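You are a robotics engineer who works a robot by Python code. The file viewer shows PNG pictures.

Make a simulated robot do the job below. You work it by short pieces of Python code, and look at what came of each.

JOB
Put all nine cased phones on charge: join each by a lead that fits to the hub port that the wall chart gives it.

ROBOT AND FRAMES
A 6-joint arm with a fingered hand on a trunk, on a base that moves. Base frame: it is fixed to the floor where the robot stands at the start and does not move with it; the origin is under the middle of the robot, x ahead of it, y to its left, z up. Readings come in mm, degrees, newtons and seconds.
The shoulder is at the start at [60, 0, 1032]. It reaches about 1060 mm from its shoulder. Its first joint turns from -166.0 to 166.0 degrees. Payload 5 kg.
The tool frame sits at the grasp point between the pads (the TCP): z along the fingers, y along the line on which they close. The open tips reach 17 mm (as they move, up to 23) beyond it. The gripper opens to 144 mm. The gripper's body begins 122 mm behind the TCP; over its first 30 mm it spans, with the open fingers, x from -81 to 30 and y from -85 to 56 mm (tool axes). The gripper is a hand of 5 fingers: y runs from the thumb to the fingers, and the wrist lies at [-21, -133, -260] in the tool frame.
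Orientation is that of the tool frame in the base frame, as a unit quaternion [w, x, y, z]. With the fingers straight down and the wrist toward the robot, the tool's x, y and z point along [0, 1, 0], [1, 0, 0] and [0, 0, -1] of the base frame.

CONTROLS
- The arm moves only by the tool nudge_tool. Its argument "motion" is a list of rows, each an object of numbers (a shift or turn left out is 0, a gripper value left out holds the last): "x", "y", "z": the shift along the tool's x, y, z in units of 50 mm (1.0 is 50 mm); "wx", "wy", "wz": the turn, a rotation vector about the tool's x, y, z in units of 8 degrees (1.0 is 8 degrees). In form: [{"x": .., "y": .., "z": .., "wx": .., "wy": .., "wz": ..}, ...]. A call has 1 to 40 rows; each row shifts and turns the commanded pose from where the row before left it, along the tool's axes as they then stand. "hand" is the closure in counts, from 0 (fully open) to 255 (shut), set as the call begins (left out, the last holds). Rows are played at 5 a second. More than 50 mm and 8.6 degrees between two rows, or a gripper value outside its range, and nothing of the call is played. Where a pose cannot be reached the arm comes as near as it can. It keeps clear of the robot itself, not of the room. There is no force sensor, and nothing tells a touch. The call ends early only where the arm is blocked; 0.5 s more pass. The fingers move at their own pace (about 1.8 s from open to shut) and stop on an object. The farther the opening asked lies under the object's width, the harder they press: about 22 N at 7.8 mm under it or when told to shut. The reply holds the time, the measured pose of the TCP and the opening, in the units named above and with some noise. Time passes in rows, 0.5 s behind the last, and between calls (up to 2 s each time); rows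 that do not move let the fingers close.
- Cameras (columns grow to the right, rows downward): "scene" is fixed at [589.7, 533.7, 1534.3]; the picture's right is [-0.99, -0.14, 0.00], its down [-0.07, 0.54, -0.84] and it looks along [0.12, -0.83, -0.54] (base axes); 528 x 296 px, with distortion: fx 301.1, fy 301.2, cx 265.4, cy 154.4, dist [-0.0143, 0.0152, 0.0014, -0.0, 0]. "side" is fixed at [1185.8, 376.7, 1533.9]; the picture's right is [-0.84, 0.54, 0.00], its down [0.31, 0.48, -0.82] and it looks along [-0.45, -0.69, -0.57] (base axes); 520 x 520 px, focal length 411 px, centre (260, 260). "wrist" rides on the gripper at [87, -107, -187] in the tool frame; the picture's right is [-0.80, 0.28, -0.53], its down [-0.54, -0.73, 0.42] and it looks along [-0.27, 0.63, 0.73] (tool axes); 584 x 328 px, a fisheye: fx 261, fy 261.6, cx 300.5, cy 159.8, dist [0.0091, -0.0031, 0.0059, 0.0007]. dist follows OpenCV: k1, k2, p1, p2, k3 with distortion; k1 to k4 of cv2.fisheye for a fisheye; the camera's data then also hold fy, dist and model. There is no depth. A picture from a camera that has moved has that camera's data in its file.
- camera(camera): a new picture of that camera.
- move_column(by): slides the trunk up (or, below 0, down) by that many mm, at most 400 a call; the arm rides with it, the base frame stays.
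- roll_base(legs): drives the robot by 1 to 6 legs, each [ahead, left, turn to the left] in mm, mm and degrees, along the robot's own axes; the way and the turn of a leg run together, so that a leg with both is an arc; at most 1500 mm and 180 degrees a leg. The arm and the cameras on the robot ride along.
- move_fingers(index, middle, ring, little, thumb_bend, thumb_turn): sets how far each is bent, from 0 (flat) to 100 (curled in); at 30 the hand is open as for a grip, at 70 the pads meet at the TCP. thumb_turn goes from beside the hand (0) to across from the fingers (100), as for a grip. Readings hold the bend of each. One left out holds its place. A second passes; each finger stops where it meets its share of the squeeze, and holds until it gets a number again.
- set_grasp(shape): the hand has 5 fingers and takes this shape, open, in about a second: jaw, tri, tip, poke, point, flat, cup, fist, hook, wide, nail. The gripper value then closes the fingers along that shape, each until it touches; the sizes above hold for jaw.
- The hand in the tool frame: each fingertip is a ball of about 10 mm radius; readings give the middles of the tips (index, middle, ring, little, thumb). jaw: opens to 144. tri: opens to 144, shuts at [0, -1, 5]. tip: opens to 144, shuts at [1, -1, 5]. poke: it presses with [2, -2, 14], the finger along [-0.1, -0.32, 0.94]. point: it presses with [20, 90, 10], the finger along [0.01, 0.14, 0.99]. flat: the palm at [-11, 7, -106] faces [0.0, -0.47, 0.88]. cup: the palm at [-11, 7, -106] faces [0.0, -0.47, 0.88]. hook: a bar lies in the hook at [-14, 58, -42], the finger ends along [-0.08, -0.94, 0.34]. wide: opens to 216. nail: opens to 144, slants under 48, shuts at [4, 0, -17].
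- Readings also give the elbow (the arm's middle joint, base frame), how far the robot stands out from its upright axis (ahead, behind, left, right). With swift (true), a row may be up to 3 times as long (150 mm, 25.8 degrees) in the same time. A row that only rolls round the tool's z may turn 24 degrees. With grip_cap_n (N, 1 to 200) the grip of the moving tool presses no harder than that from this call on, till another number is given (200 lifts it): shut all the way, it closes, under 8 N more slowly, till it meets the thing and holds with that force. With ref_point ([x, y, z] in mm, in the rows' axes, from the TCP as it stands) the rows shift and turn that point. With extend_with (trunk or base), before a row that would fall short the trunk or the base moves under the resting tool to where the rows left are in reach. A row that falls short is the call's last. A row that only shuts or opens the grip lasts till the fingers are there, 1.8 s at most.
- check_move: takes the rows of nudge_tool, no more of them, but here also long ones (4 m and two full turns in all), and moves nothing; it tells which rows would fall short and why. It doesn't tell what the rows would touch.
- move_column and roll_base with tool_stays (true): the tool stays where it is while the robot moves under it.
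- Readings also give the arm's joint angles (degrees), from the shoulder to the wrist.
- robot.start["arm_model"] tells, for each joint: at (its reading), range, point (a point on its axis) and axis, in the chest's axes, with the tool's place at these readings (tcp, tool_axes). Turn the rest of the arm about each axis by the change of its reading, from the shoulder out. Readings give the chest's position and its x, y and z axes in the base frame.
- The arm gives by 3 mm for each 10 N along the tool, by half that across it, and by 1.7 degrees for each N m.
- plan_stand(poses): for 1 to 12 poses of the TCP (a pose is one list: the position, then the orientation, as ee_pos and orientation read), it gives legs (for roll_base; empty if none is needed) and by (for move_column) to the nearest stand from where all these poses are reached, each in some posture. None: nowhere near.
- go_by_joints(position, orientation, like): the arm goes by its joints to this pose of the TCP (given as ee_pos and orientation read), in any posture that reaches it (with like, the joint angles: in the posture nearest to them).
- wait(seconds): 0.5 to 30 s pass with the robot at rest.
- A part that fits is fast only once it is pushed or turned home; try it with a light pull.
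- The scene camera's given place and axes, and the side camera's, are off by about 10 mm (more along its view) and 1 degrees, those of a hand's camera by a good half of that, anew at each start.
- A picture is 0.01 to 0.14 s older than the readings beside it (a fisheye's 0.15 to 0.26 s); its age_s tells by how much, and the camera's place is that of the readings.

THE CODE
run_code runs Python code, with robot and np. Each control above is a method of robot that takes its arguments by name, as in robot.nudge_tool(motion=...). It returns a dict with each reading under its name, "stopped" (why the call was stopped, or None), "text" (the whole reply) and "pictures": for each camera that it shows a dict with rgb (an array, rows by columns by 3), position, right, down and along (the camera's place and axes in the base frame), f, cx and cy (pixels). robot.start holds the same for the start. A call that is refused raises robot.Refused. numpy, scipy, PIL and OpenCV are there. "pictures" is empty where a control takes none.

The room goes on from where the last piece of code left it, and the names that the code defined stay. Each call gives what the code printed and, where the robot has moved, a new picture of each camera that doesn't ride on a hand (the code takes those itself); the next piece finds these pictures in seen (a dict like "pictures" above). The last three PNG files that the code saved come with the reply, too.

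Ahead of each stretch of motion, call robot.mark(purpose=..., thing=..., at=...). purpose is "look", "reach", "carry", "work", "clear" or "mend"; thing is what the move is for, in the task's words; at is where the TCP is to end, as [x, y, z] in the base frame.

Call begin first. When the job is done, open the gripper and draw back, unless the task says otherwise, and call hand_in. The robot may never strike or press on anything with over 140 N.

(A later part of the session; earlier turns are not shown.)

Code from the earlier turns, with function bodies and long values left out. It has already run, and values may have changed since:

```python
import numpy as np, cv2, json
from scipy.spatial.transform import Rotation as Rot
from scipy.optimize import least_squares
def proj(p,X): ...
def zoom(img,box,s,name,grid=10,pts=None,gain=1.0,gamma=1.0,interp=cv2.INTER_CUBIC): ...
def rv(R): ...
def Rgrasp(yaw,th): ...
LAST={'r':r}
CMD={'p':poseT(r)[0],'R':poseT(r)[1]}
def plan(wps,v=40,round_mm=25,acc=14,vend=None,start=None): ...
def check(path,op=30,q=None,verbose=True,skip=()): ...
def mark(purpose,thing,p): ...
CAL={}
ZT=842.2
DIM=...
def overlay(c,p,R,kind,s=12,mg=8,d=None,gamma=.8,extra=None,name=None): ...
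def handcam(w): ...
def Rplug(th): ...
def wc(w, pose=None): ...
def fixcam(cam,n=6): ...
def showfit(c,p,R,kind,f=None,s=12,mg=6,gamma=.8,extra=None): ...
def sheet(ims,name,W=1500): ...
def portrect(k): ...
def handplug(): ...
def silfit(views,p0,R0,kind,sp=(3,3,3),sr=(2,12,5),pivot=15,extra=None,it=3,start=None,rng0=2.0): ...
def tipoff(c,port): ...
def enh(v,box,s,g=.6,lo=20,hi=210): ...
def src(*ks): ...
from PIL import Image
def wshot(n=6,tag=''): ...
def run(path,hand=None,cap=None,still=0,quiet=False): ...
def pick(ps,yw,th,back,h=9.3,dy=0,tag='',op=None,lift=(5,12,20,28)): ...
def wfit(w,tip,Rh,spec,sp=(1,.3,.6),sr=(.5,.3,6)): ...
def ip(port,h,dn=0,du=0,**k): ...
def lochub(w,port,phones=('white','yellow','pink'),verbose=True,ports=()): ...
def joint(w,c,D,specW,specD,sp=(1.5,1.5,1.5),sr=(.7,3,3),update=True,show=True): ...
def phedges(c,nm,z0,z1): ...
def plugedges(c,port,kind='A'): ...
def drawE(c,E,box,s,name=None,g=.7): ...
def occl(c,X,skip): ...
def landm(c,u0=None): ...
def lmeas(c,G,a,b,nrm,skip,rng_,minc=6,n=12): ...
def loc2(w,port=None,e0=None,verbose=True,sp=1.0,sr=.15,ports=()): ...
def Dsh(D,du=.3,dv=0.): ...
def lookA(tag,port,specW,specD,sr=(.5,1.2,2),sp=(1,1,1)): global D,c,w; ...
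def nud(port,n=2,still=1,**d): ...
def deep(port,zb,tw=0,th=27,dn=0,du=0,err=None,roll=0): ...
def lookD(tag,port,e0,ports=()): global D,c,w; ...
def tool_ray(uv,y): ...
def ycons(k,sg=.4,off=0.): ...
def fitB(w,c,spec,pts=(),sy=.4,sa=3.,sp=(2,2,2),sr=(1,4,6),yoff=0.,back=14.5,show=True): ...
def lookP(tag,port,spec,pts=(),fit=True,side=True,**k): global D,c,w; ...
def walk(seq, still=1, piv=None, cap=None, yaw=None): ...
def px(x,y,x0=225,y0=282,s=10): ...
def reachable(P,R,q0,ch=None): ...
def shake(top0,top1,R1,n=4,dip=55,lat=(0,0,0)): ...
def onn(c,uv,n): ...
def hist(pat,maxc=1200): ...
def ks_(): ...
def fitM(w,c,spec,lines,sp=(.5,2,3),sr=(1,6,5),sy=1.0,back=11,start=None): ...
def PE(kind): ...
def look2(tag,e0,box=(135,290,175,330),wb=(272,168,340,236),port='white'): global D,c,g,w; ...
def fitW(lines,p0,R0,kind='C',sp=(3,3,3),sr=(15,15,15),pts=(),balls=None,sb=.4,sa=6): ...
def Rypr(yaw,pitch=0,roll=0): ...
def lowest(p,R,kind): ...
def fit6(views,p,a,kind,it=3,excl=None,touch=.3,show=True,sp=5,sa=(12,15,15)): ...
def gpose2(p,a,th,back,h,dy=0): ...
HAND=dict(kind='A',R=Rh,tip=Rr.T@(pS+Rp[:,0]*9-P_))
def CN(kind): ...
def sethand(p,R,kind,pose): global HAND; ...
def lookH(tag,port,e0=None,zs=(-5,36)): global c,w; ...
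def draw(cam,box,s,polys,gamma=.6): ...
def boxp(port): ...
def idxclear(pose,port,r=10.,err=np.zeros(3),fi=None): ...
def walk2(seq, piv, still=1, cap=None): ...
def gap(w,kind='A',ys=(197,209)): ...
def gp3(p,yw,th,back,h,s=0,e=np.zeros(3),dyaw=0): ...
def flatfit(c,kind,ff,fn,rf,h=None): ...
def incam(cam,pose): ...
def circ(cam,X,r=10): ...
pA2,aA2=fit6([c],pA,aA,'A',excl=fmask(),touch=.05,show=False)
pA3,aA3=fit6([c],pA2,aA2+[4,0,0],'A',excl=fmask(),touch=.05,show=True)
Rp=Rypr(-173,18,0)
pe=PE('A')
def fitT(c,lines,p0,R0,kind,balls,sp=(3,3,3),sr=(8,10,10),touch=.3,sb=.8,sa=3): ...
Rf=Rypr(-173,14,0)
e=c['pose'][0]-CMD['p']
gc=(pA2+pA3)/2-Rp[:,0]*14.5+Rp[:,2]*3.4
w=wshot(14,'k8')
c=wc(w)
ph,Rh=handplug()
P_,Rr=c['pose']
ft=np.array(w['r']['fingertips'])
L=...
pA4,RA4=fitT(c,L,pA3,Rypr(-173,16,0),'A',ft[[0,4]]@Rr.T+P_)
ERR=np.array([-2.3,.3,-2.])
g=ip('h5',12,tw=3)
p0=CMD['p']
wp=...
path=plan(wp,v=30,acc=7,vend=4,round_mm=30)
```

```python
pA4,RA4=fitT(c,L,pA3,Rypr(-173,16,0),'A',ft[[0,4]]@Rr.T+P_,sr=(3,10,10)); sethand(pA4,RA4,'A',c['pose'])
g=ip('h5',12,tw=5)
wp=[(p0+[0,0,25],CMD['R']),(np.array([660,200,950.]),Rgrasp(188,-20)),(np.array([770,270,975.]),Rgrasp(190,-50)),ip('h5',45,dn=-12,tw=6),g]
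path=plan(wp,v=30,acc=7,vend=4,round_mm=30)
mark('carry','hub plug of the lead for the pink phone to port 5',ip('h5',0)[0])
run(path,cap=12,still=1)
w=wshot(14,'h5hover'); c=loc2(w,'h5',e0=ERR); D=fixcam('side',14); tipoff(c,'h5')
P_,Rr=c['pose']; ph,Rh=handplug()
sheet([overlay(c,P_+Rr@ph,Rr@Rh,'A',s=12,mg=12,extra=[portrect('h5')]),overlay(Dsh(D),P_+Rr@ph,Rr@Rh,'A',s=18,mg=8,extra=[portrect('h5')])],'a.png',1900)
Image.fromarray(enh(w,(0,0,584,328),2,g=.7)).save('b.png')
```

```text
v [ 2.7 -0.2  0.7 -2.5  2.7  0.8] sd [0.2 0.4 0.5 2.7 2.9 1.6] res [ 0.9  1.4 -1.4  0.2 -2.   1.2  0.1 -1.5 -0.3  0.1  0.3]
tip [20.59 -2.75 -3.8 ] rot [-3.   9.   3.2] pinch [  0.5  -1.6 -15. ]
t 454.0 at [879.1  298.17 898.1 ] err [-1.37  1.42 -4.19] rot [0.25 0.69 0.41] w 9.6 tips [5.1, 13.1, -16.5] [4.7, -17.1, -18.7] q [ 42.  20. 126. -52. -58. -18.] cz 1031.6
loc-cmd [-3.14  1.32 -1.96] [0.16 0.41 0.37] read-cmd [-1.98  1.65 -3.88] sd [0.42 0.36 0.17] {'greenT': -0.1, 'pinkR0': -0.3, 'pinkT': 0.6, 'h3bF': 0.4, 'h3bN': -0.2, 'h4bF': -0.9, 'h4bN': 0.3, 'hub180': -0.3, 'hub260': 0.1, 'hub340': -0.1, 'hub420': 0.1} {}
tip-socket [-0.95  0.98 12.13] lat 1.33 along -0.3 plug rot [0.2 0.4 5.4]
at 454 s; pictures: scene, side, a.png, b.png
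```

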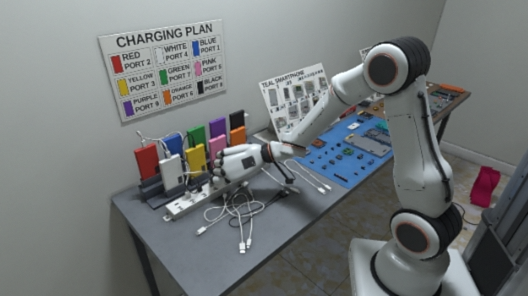

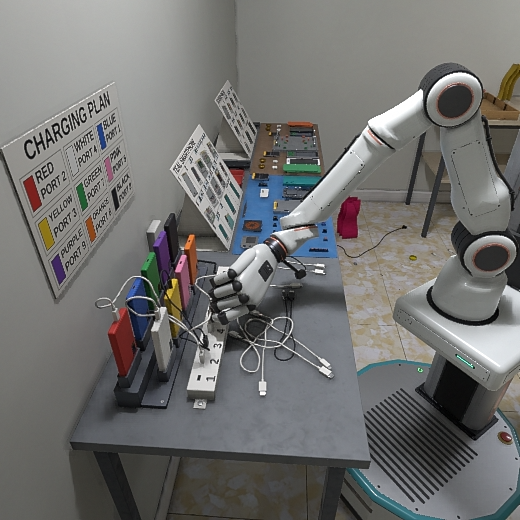

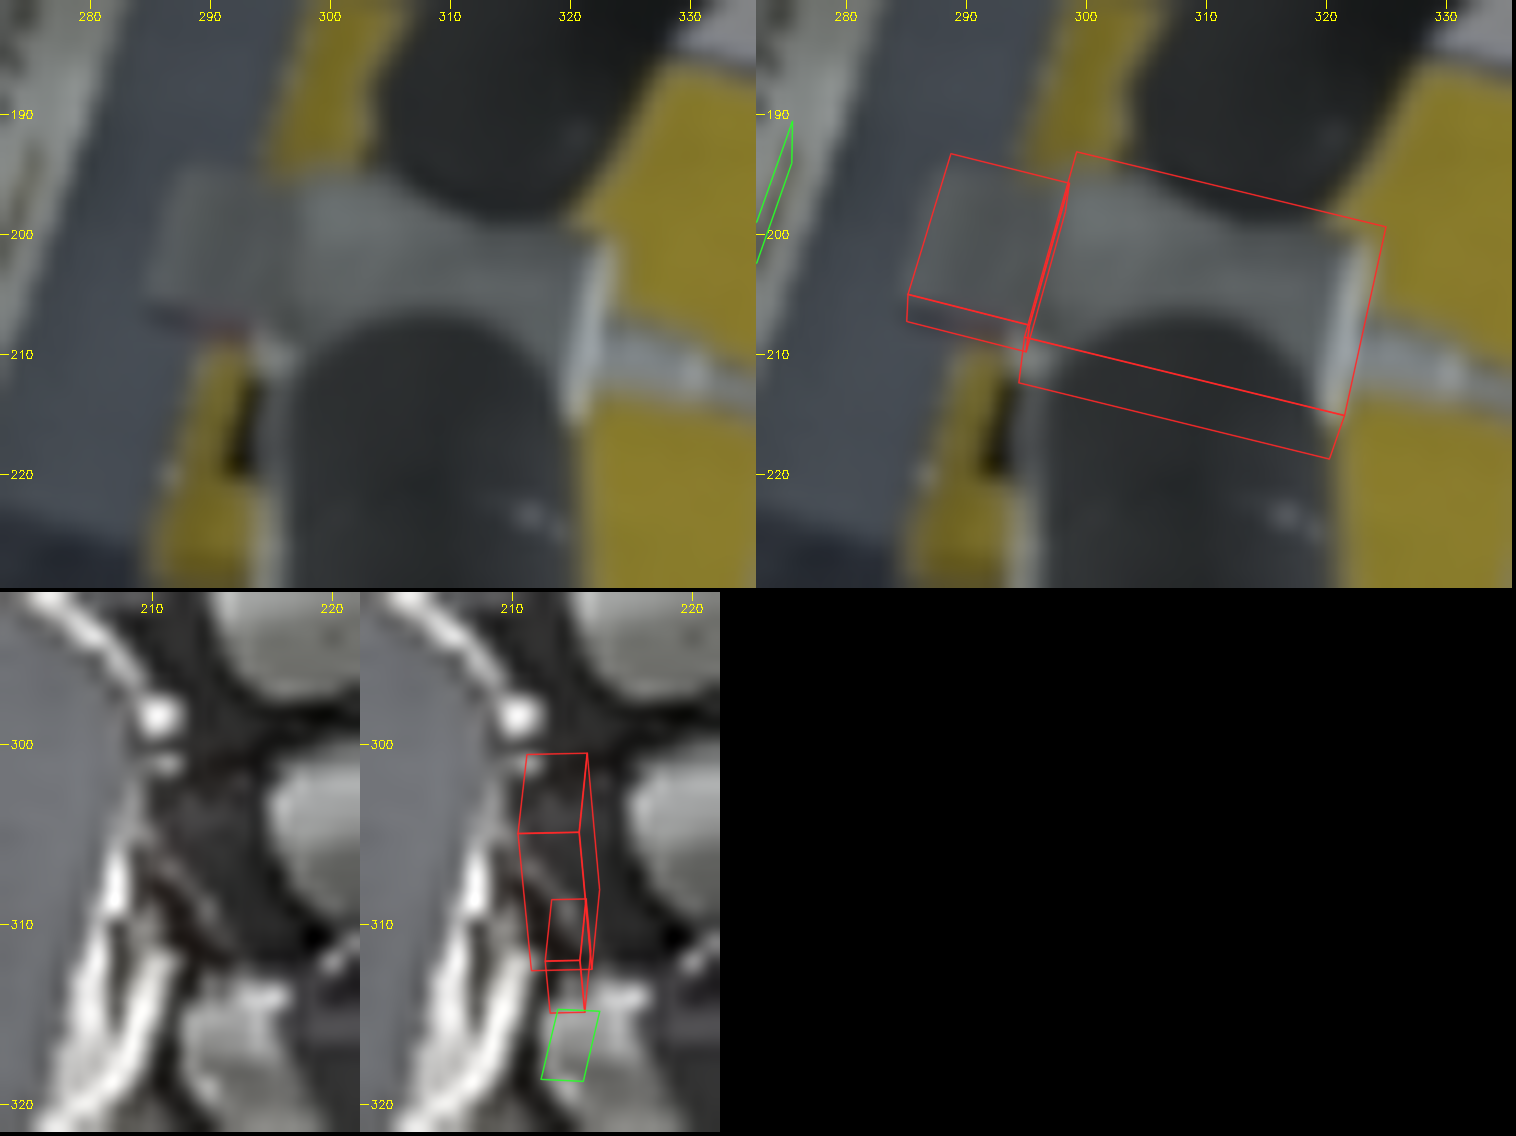

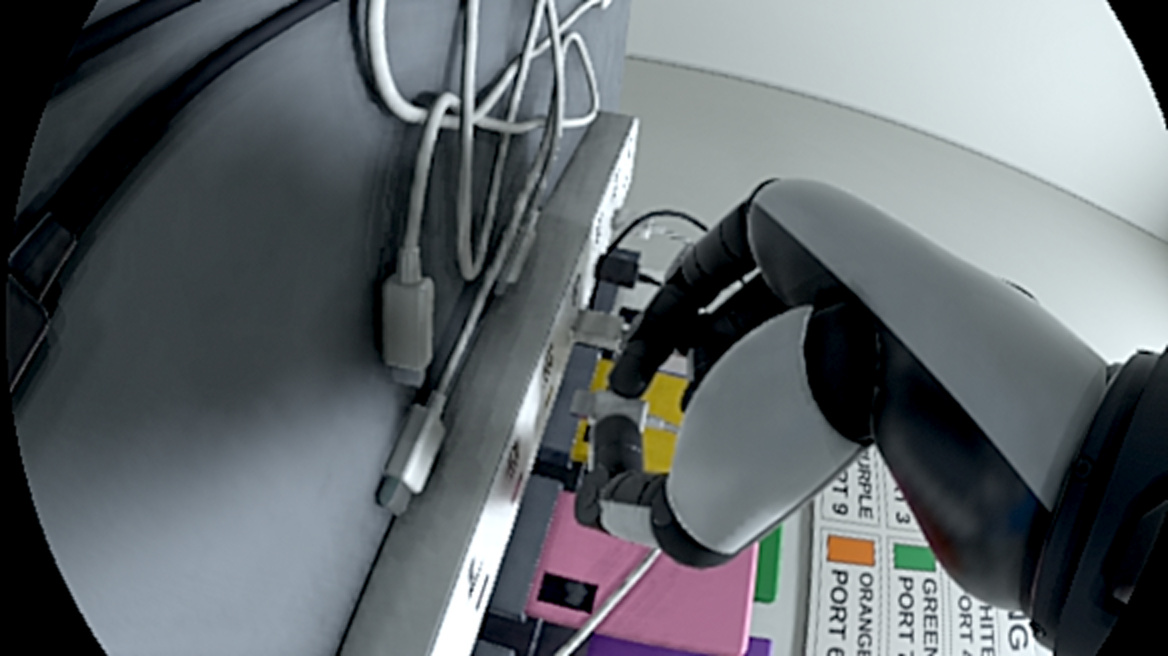

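```python
SA5=[('bF',.02,.1,0),('bF',.8,.95,0),('bR',.05,.7,0),('mE',0,1,0),('mN',.1,.6,0),('mF',.1,.8,0),('rF',.1,.8,0),('rN',.1,.8,0)]
H0=dict(HAND); im=fitB(w,c,SA5,sy=.4,sa=3,sp=(2,2,2),sr=(2,5,4),yoff=0); tipoff(c,'h5')
sheet([im],'a.png',1900); print(c['position']-[0,0,ZT])
print([tuple(map(float,idxclear(ip('h5',h,tw=4),'h4',err=ERR,fi=LAST['r']['fingertips'][0]))) for h in(12,2,-4)])
```

```text
fit [ 0.59  0.81  0.46  0.43 -1.39  0.13  0.1 ] sd [0.08 0.3  0.6  1.87 1.66 0.82] [{'bF': (6, -0.15), 'bR': (8, 0.11), 'mE': (10, 0.08), 'mN': (5, -0.02), 'mF': (6, 0.07), 'rF': (6, -0.38), 'rN': (6, -0.13)}] extra [-1.  -0.2] tip [21.53 -3.7  -4.4 ] rot [-2.5  7.6  3.4]
tip-socket [-1.9   0.03 11.55] lat 1.02 along -1.61 plug rot [-0.   1.8  4.9]
[668.8  175.07  65.23]
[(6.5, 2.4), (-1.9, -1.3), (-4.5, -1.3)]
at 454 s; pictures: a.png
```

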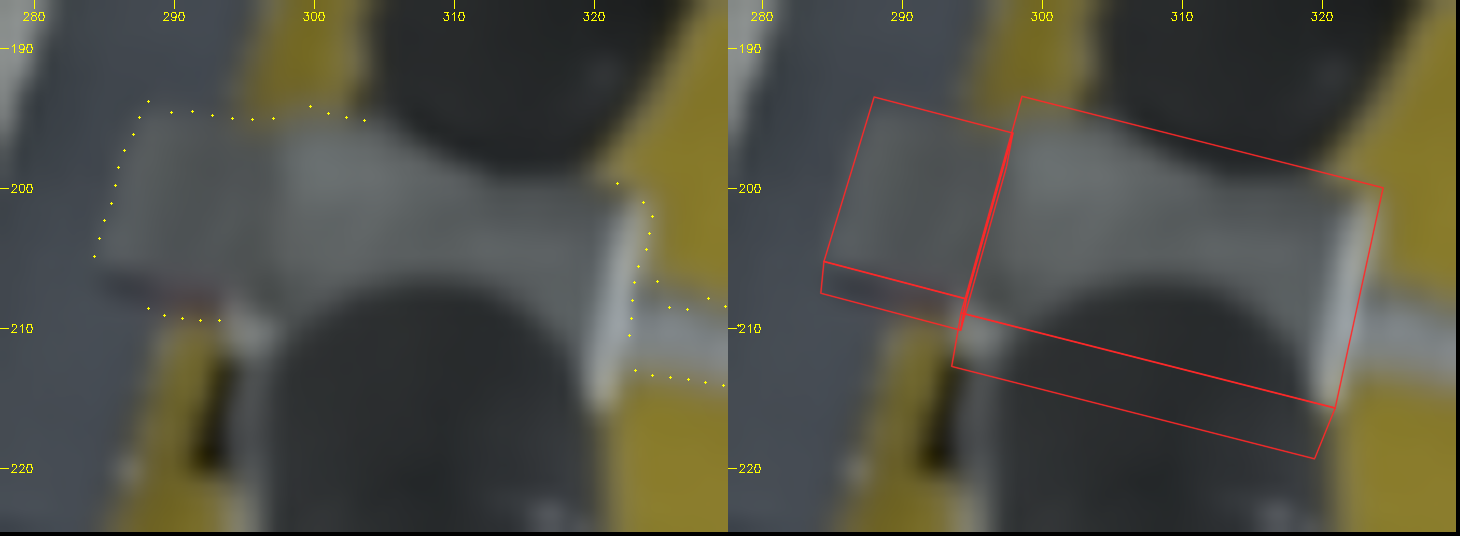

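```python
HAND['tip']=HAND['tip']+.3*np.array([-.35,.45,.75])
ERR=np.array([-2.8,1.0,-2.0])
run(plan([ip('h5',1.3,tw=6)],v=7,acc=5,vend=3),still=1,quiet=True)
RV=[]; lookH('h5a','h5')
```

```text
h5a err [-3.67  2.29 -1.28] sd [0.37 0.33 0.15] read [-2.   0.9 -3.7] w 9.6 [  5.1  13.1 -16.5] [  4.7 -17.1 -18.7] balls [[-5.0, 16.5, 23.3], [-5.1, -13.7, 22.9]]
tip-socket [-1.01  1.34  2.12] lat 1.68 along -0.13 plug rot [0.4 0.5 6.2]
at 455 s; pictures: scene, side, a.png
```

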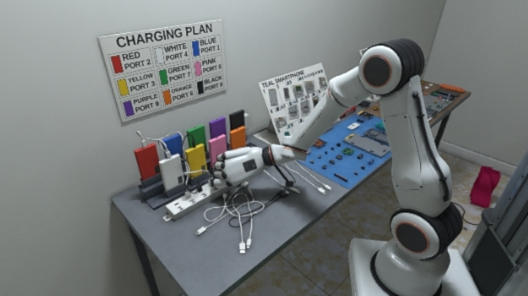

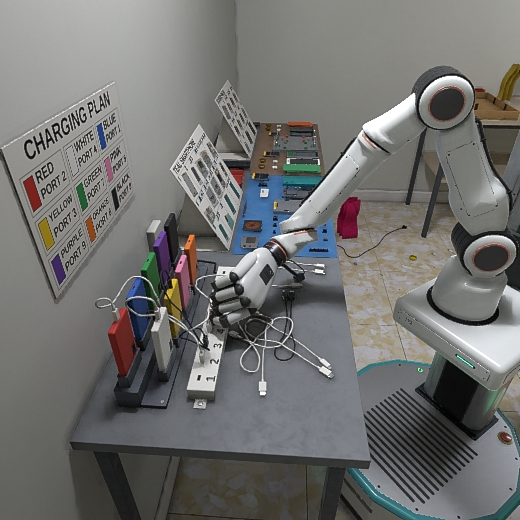

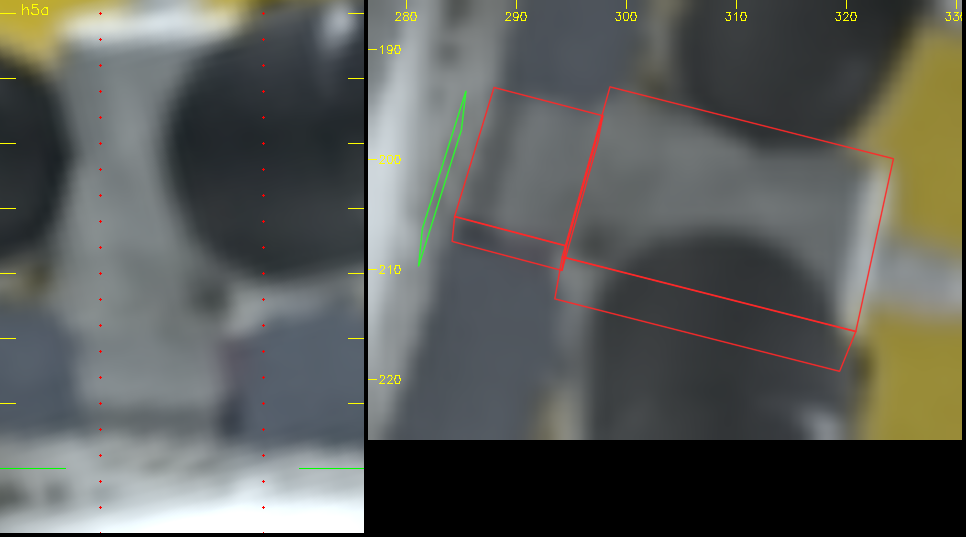

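```python
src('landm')
c=loc2(w,'h5',e0=ERR); cr=wc(w); print(cr['pose'][0]-CMD['p'])
def drawlm(c,port,box,s):
    im=zoom(c['avg'],box,s,None,gamma=.7)
    for k,(a,b,m,sk) in landm(c,port).items():
        uv=proj(c,np.linspace(a,b,8)); 
        for q in uv: cv2.circle(im,tuple(np.round((q-box[:2]+.5)*s-.5).astype(int).tolist()),1,(255,0,0),-1)
        cv2.putText(im,k,tuple(np.round((uv[3]-box[:2]+.5)*s+6).astype(int).tolist()),0,.4,(0,255,0),1)
    return im
sheet([drawlm(c,'h5',(240,110,400,328),7)],'a.png',1900)
```

```text
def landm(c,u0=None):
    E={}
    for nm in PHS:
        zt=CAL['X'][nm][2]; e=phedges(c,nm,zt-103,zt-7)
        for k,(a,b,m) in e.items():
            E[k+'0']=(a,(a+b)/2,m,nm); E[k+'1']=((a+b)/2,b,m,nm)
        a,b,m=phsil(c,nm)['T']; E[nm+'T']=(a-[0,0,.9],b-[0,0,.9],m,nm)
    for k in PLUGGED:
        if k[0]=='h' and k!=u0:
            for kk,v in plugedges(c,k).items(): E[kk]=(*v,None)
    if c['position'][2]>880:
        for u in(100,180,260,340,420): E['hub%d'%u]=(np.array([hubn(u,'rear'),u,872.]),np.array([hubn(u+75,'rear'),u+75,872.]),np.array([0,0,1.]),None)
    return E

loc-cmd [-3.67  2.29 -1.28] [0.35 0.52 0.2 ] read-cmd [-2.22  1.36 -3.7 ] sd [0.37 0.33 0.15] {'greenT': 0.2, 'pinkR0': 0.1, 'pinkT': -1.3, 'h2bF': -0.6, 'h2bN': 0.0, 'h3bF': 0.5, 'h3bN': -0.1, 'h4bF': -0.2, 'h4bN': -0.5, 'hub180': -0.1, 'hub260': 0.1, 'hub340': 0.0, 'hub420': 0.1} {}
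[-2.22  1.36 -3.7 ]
at 455 s; pictures: a.png
```

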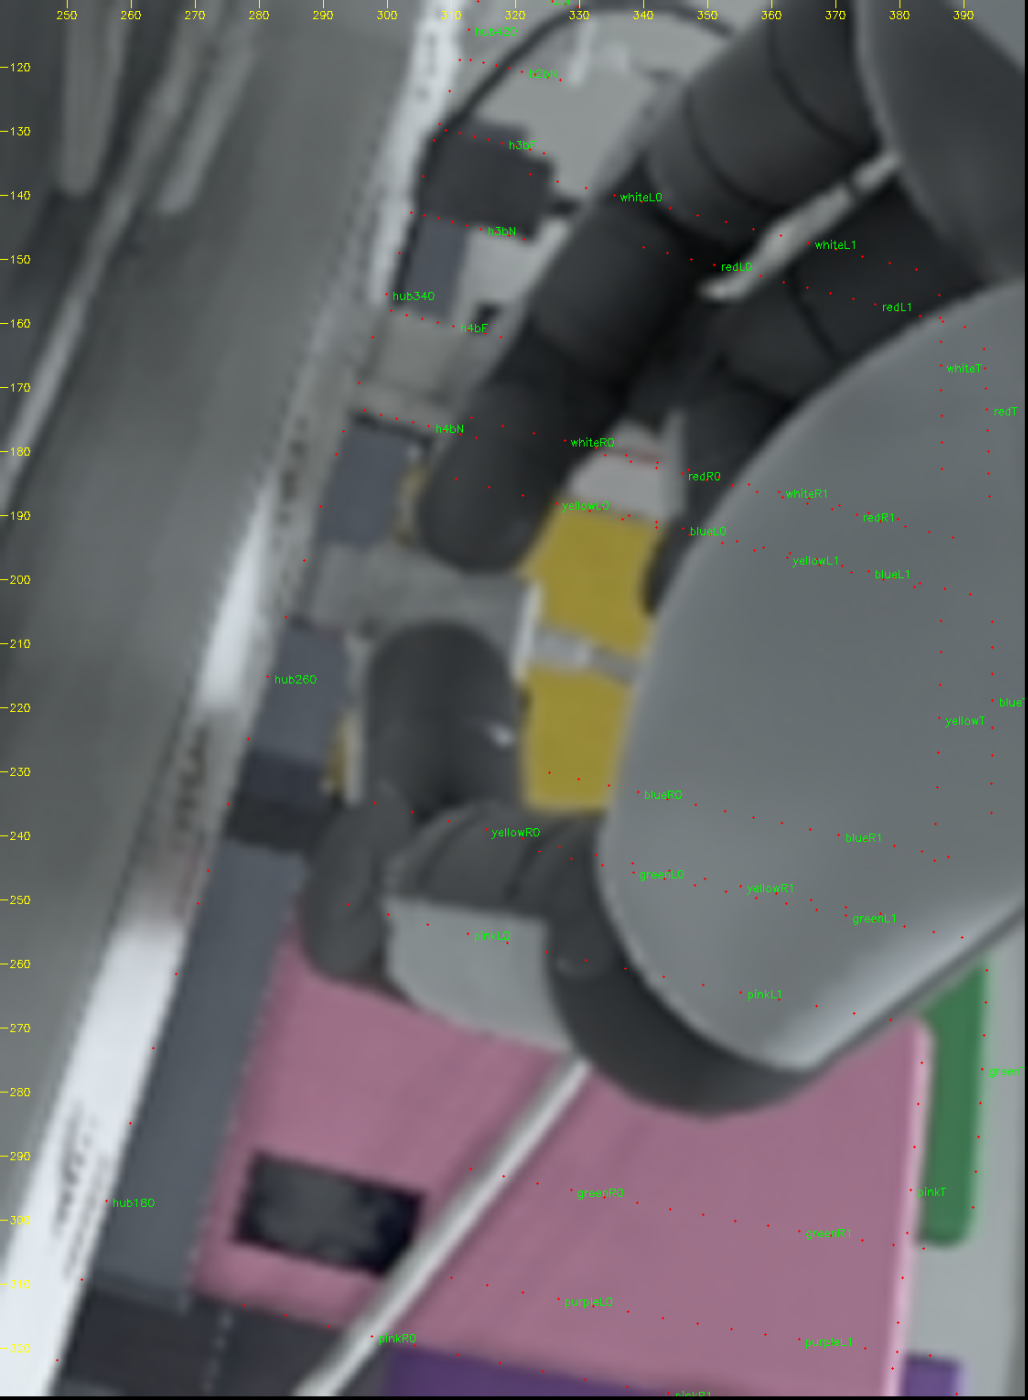

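```python
ERR=np.array([-3.6,2.2,-1.5])
mark('work','hub plug into port 5',ip('h5',-9)[0])
run([ip('h5',1.0,tw=4.5),ip('h5',0.3,tw=3.5),ip('h5',-1.2,tw=2.5),ip('h5',-2.8,tw=2)],still=1,quiet=True)
lookH('h5b','h5')
```

```text
h5b err [-3.97  2.01  0.33] sd [0.37 0.27 0.15] read [-3.5  2.  -0.6] w 9.9 [  5.1  13.1 -16.5] [  3.2 -17.1 -18.5] balls [[-3.5, 15.3, 20.2], [-4.8, -15.0, 21.0]]
tip-socket [-0.4  -0.16 -0.95] lat 0.05 along -0.43 plug rot [0.4 0.1 2.3]
at 458 s; pictures: scene, side, a.png
```

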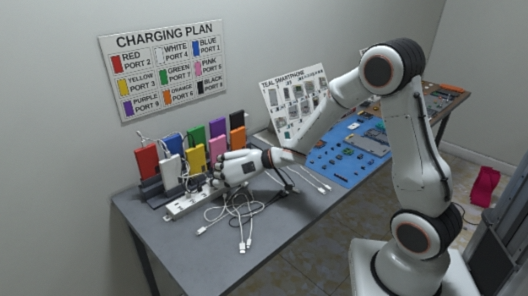

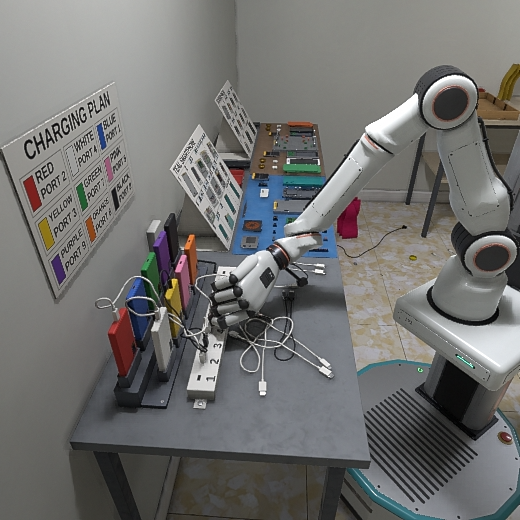

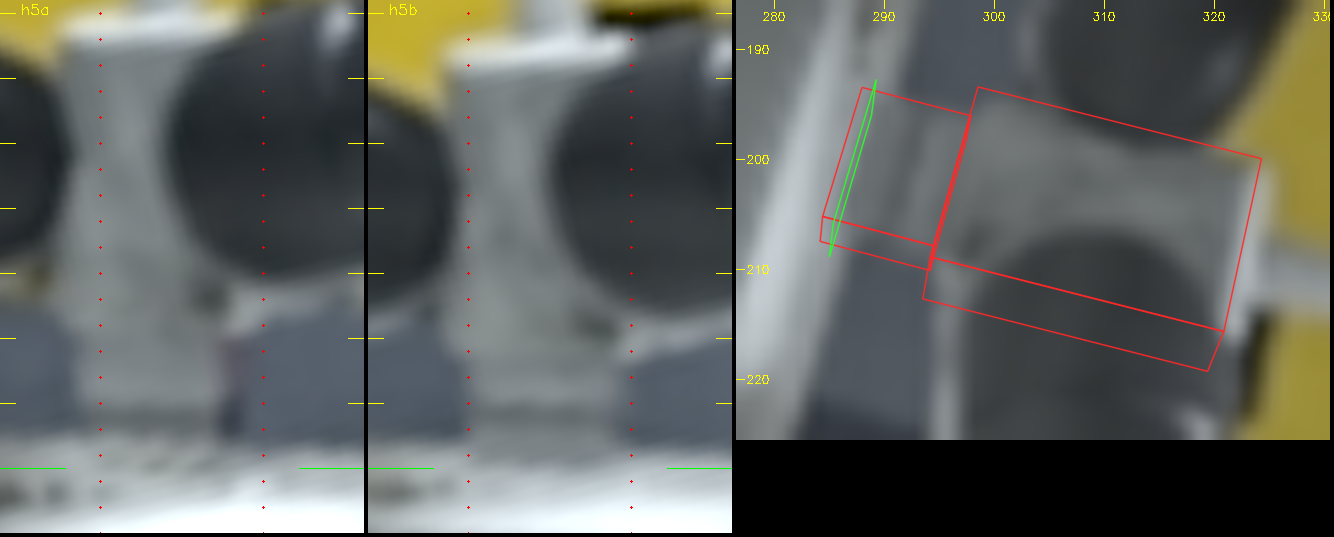

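```python
D=fixcam('side',30); S=fixcam('scene',30); P_,Rr=c['pose']; ph,Rh=handplug(); ft=np.array(LAST['r']['fingertips'])
ex=[portrect('h5'),circ(D,P_+Rr@ft[0])]
sheet([overlay(Dsh(D),P_+Rr@ph,Rr@Rh,'A',s=24,mg=9,extra=ex,gamma=.6),overlay(S,P_+Rr@ph,Rr@Rh,'A',s=20,mg=9,extra=[portrect('h5')],gamma=.6)],'a.png',1900)
zoom(np.clip((w['avg']-60)*2.2,0,255),(272,180,305,222),24,'b.png',grid=5)
```

```text
at 458 s; pictures: a.png, b.png
```

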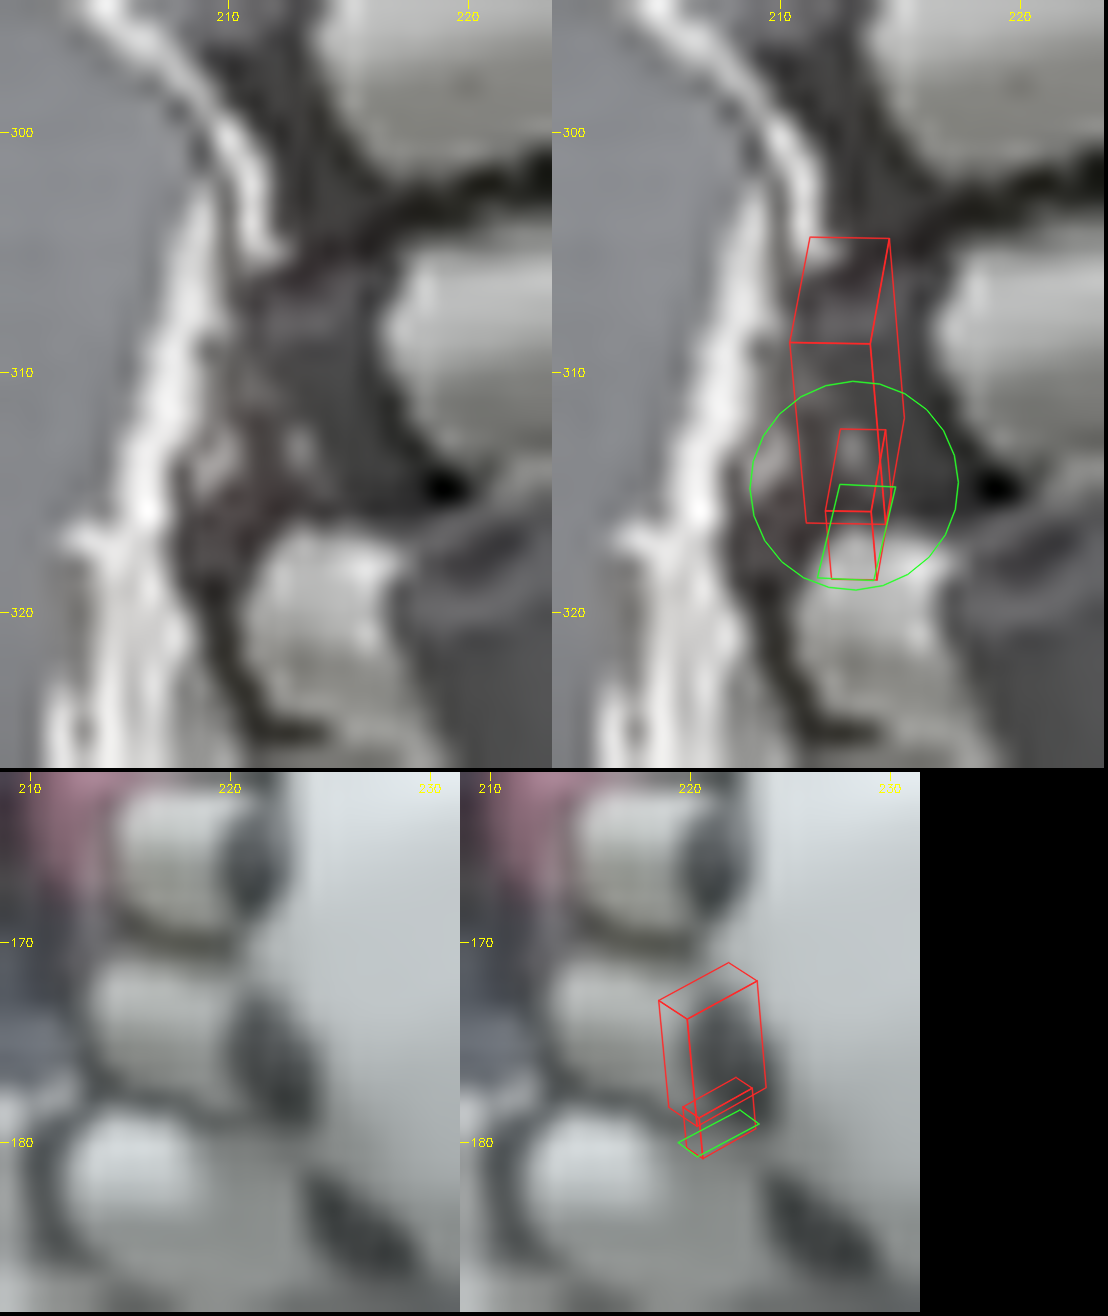

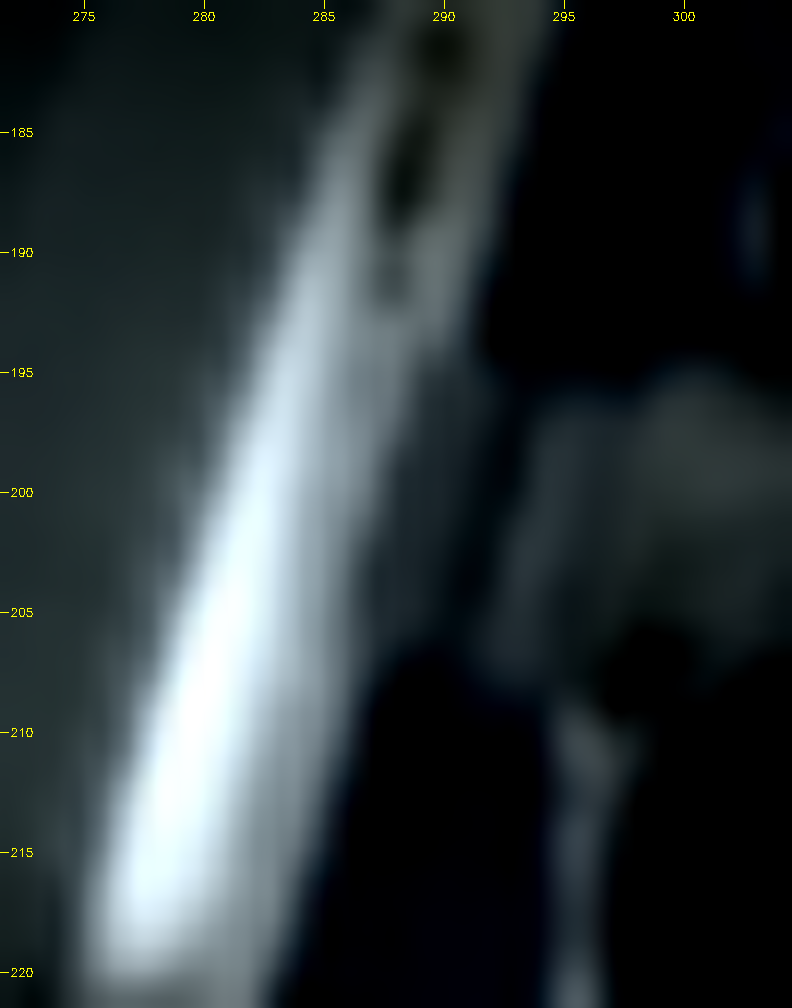

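```python
HAND['tip']=HAND['tip']-1.2*HAND['R'][:,0]
los=CAL['X']['h5']-c['position']; los[2]=0; los/=np.linalg.norm(los); print(los)
HAND['tip']=HAND['tip']+c['pose'][1].T@(2.0*los)
ERR=np.array([-3.7,2.0,-1.5])
run([ip('h5',.3,dn=1,du=.6,tw=2.5),ip('h5',1.3,tw=3),ip('h5',1.3,tw=3),ip('h5',0,tw=2.5),ip('h5',-1.3,tw=2),ip('h5',-2.4,tw=2)],still=1,quiet=True)
lookH('h5c','h5')
```

```text
[0.87 0.48 0.  ]
h5c err [-2.81  1.07  0.27] sd [0.4  0.28 0.16] read [-1.   1.3 -1.5] w 8.6 [  5.1  13.1 -16.5] [  3.2 -17.1 -18.5] balls [[-3.9, 13.6, 19.4], [-5.3, -16.6, 20.2]]
tip-socket [ 0.82 -0.85 -0.58] lat -1.14 along 0.3 plug rot [0.3 0.2 2.1]
at 460 s; pictures: scene, side, a.png
```

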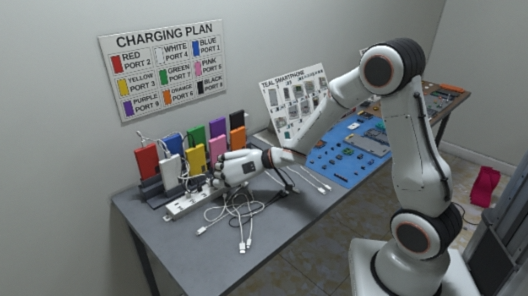

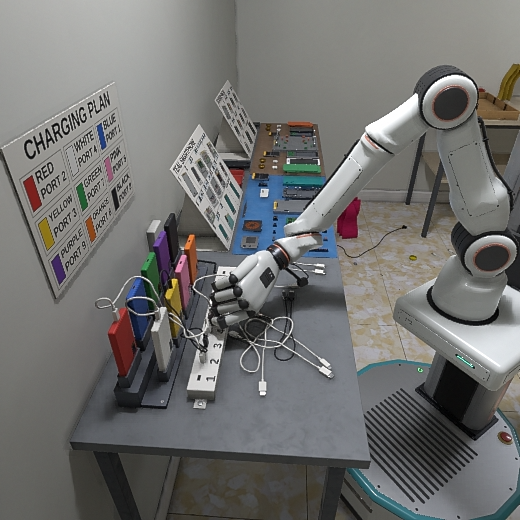

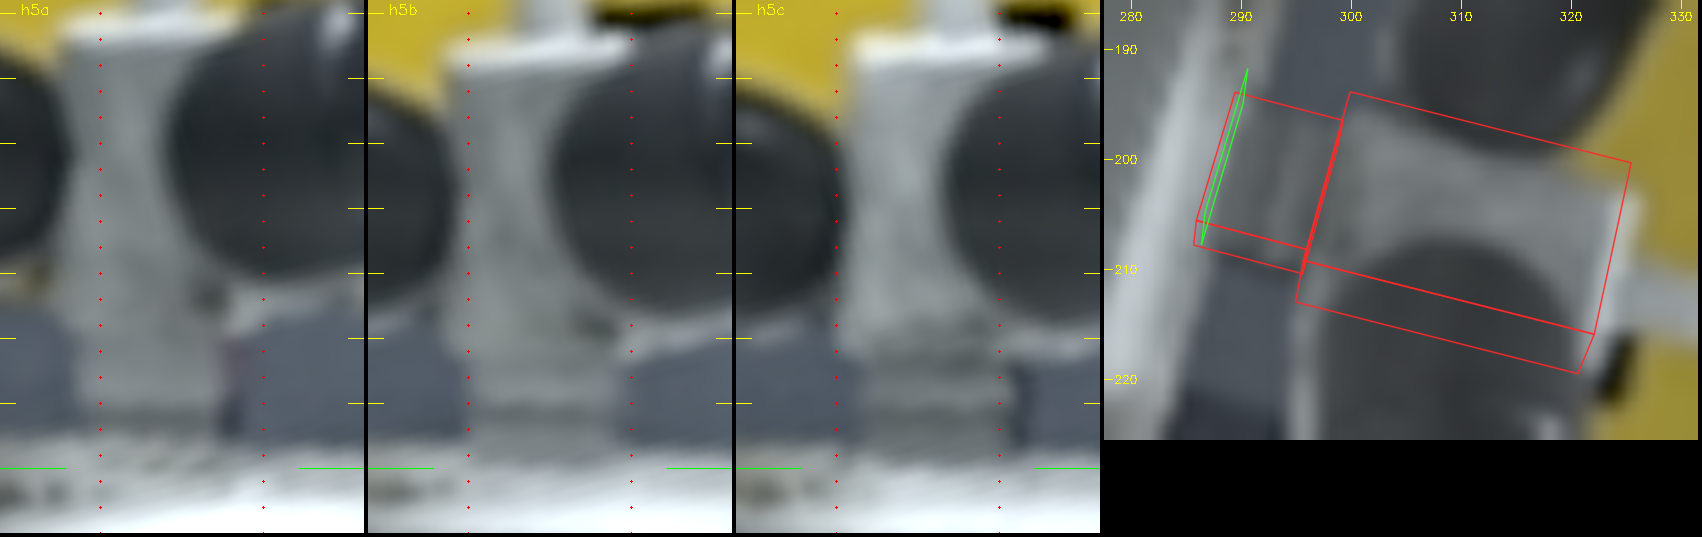

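```python
def fitO(w,spec,off,so=.3,sr=(2,5,4),sp=(2,3,3),sa=3.,show=True):
    k=HAND['kind']; hc=handcam(w); ph,Rh=handplug(); ft=np.array(w['r']['fingertips']); m=(ft[0]+ft[4])/2; d=ft[0]-ft[4]; d/=np.linalg.norm(d)
    ex=lambda p,R:np.array([((m-p)@R[:,2]-off)/so,np.degrees(R[:,0]@d)/sa])
    p_,R_,info,F=silfit([(hc,spec,.25)],ph,Rh,k,sp=sp,sr=sr,pivot=13,rng0=2.0,extra=ex)
    HAND['R']=R_; HAND['tip']=p_+R_[:,0]*DIM[k]['l']; print('fit',info['v'],info['res'],'tip',HAND['tip'].round(2),'rot',np.degrees(rv(Rplug(20).T@R_)).round(1),'balls in plug',((m-p_)@R_).round(1))
    return showfit(hc,p_,R_,k,F[0],s=14,mg=6)
SA6=[('bF',.02,.15,0),('bF',.85,.97,0),('bR',.05,.7,0),('mN',.1,.5,0),('mF',.1,.5,0),('rF',.1,.8,0),('rN',.1,.8,0)]
im=fitO(w,SA6,7.8); o=tipoff(c,'h5'); ERR=np.array([-2.8,1.2,-1.6])
p1=CMD['p']+[0,0,3.3]
run([(p1,CMD['R']),ip('h5',1.5,tw=2),ip('h5',1.2,tw=2)],cap=9,still=1,quiet=True)
lookH('h5d','h5'); sheet([im],'b.png')
```

```text
fit [ 0.72 -0.08 -2.43  3.36 -3.3  -1.03  0.01] [{'bF': (6, -0.16), 'bR': (7, -0.01), 'mN': (4, -0.68), 'mF': (4, -0.24), 'rF': (6, 0.44), 'rN': (6, 0.45)}] tip [19.71 -1.98 -1.82] rot [0.9 4.4 2.2] balls in plug [-11.6   0.9   7.8]
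tip-socket [ 1.97 -0.3  -1.26] lat -1.22 along 1.58 plug rot [ 1.3  3.6 -1.3]
h5d err [-2.48  1.85 -2.68] sd [0.45 0.36 0.15] read [-0.8  0.9 -4. ] w 7.1 [  5.5  11.2 -15.8] [  4.  -17.4 -16.9] balls [[-7.1, 12.7, 19.4], [-6.2, -15.9, 20.1]]
tip-socket [0.23 0.61 0.17] lat 0.39 along 0.52 plug rot [-0.   0.3  2.2]
at 461 s; pictures: scene, side, a.png, b.png
```

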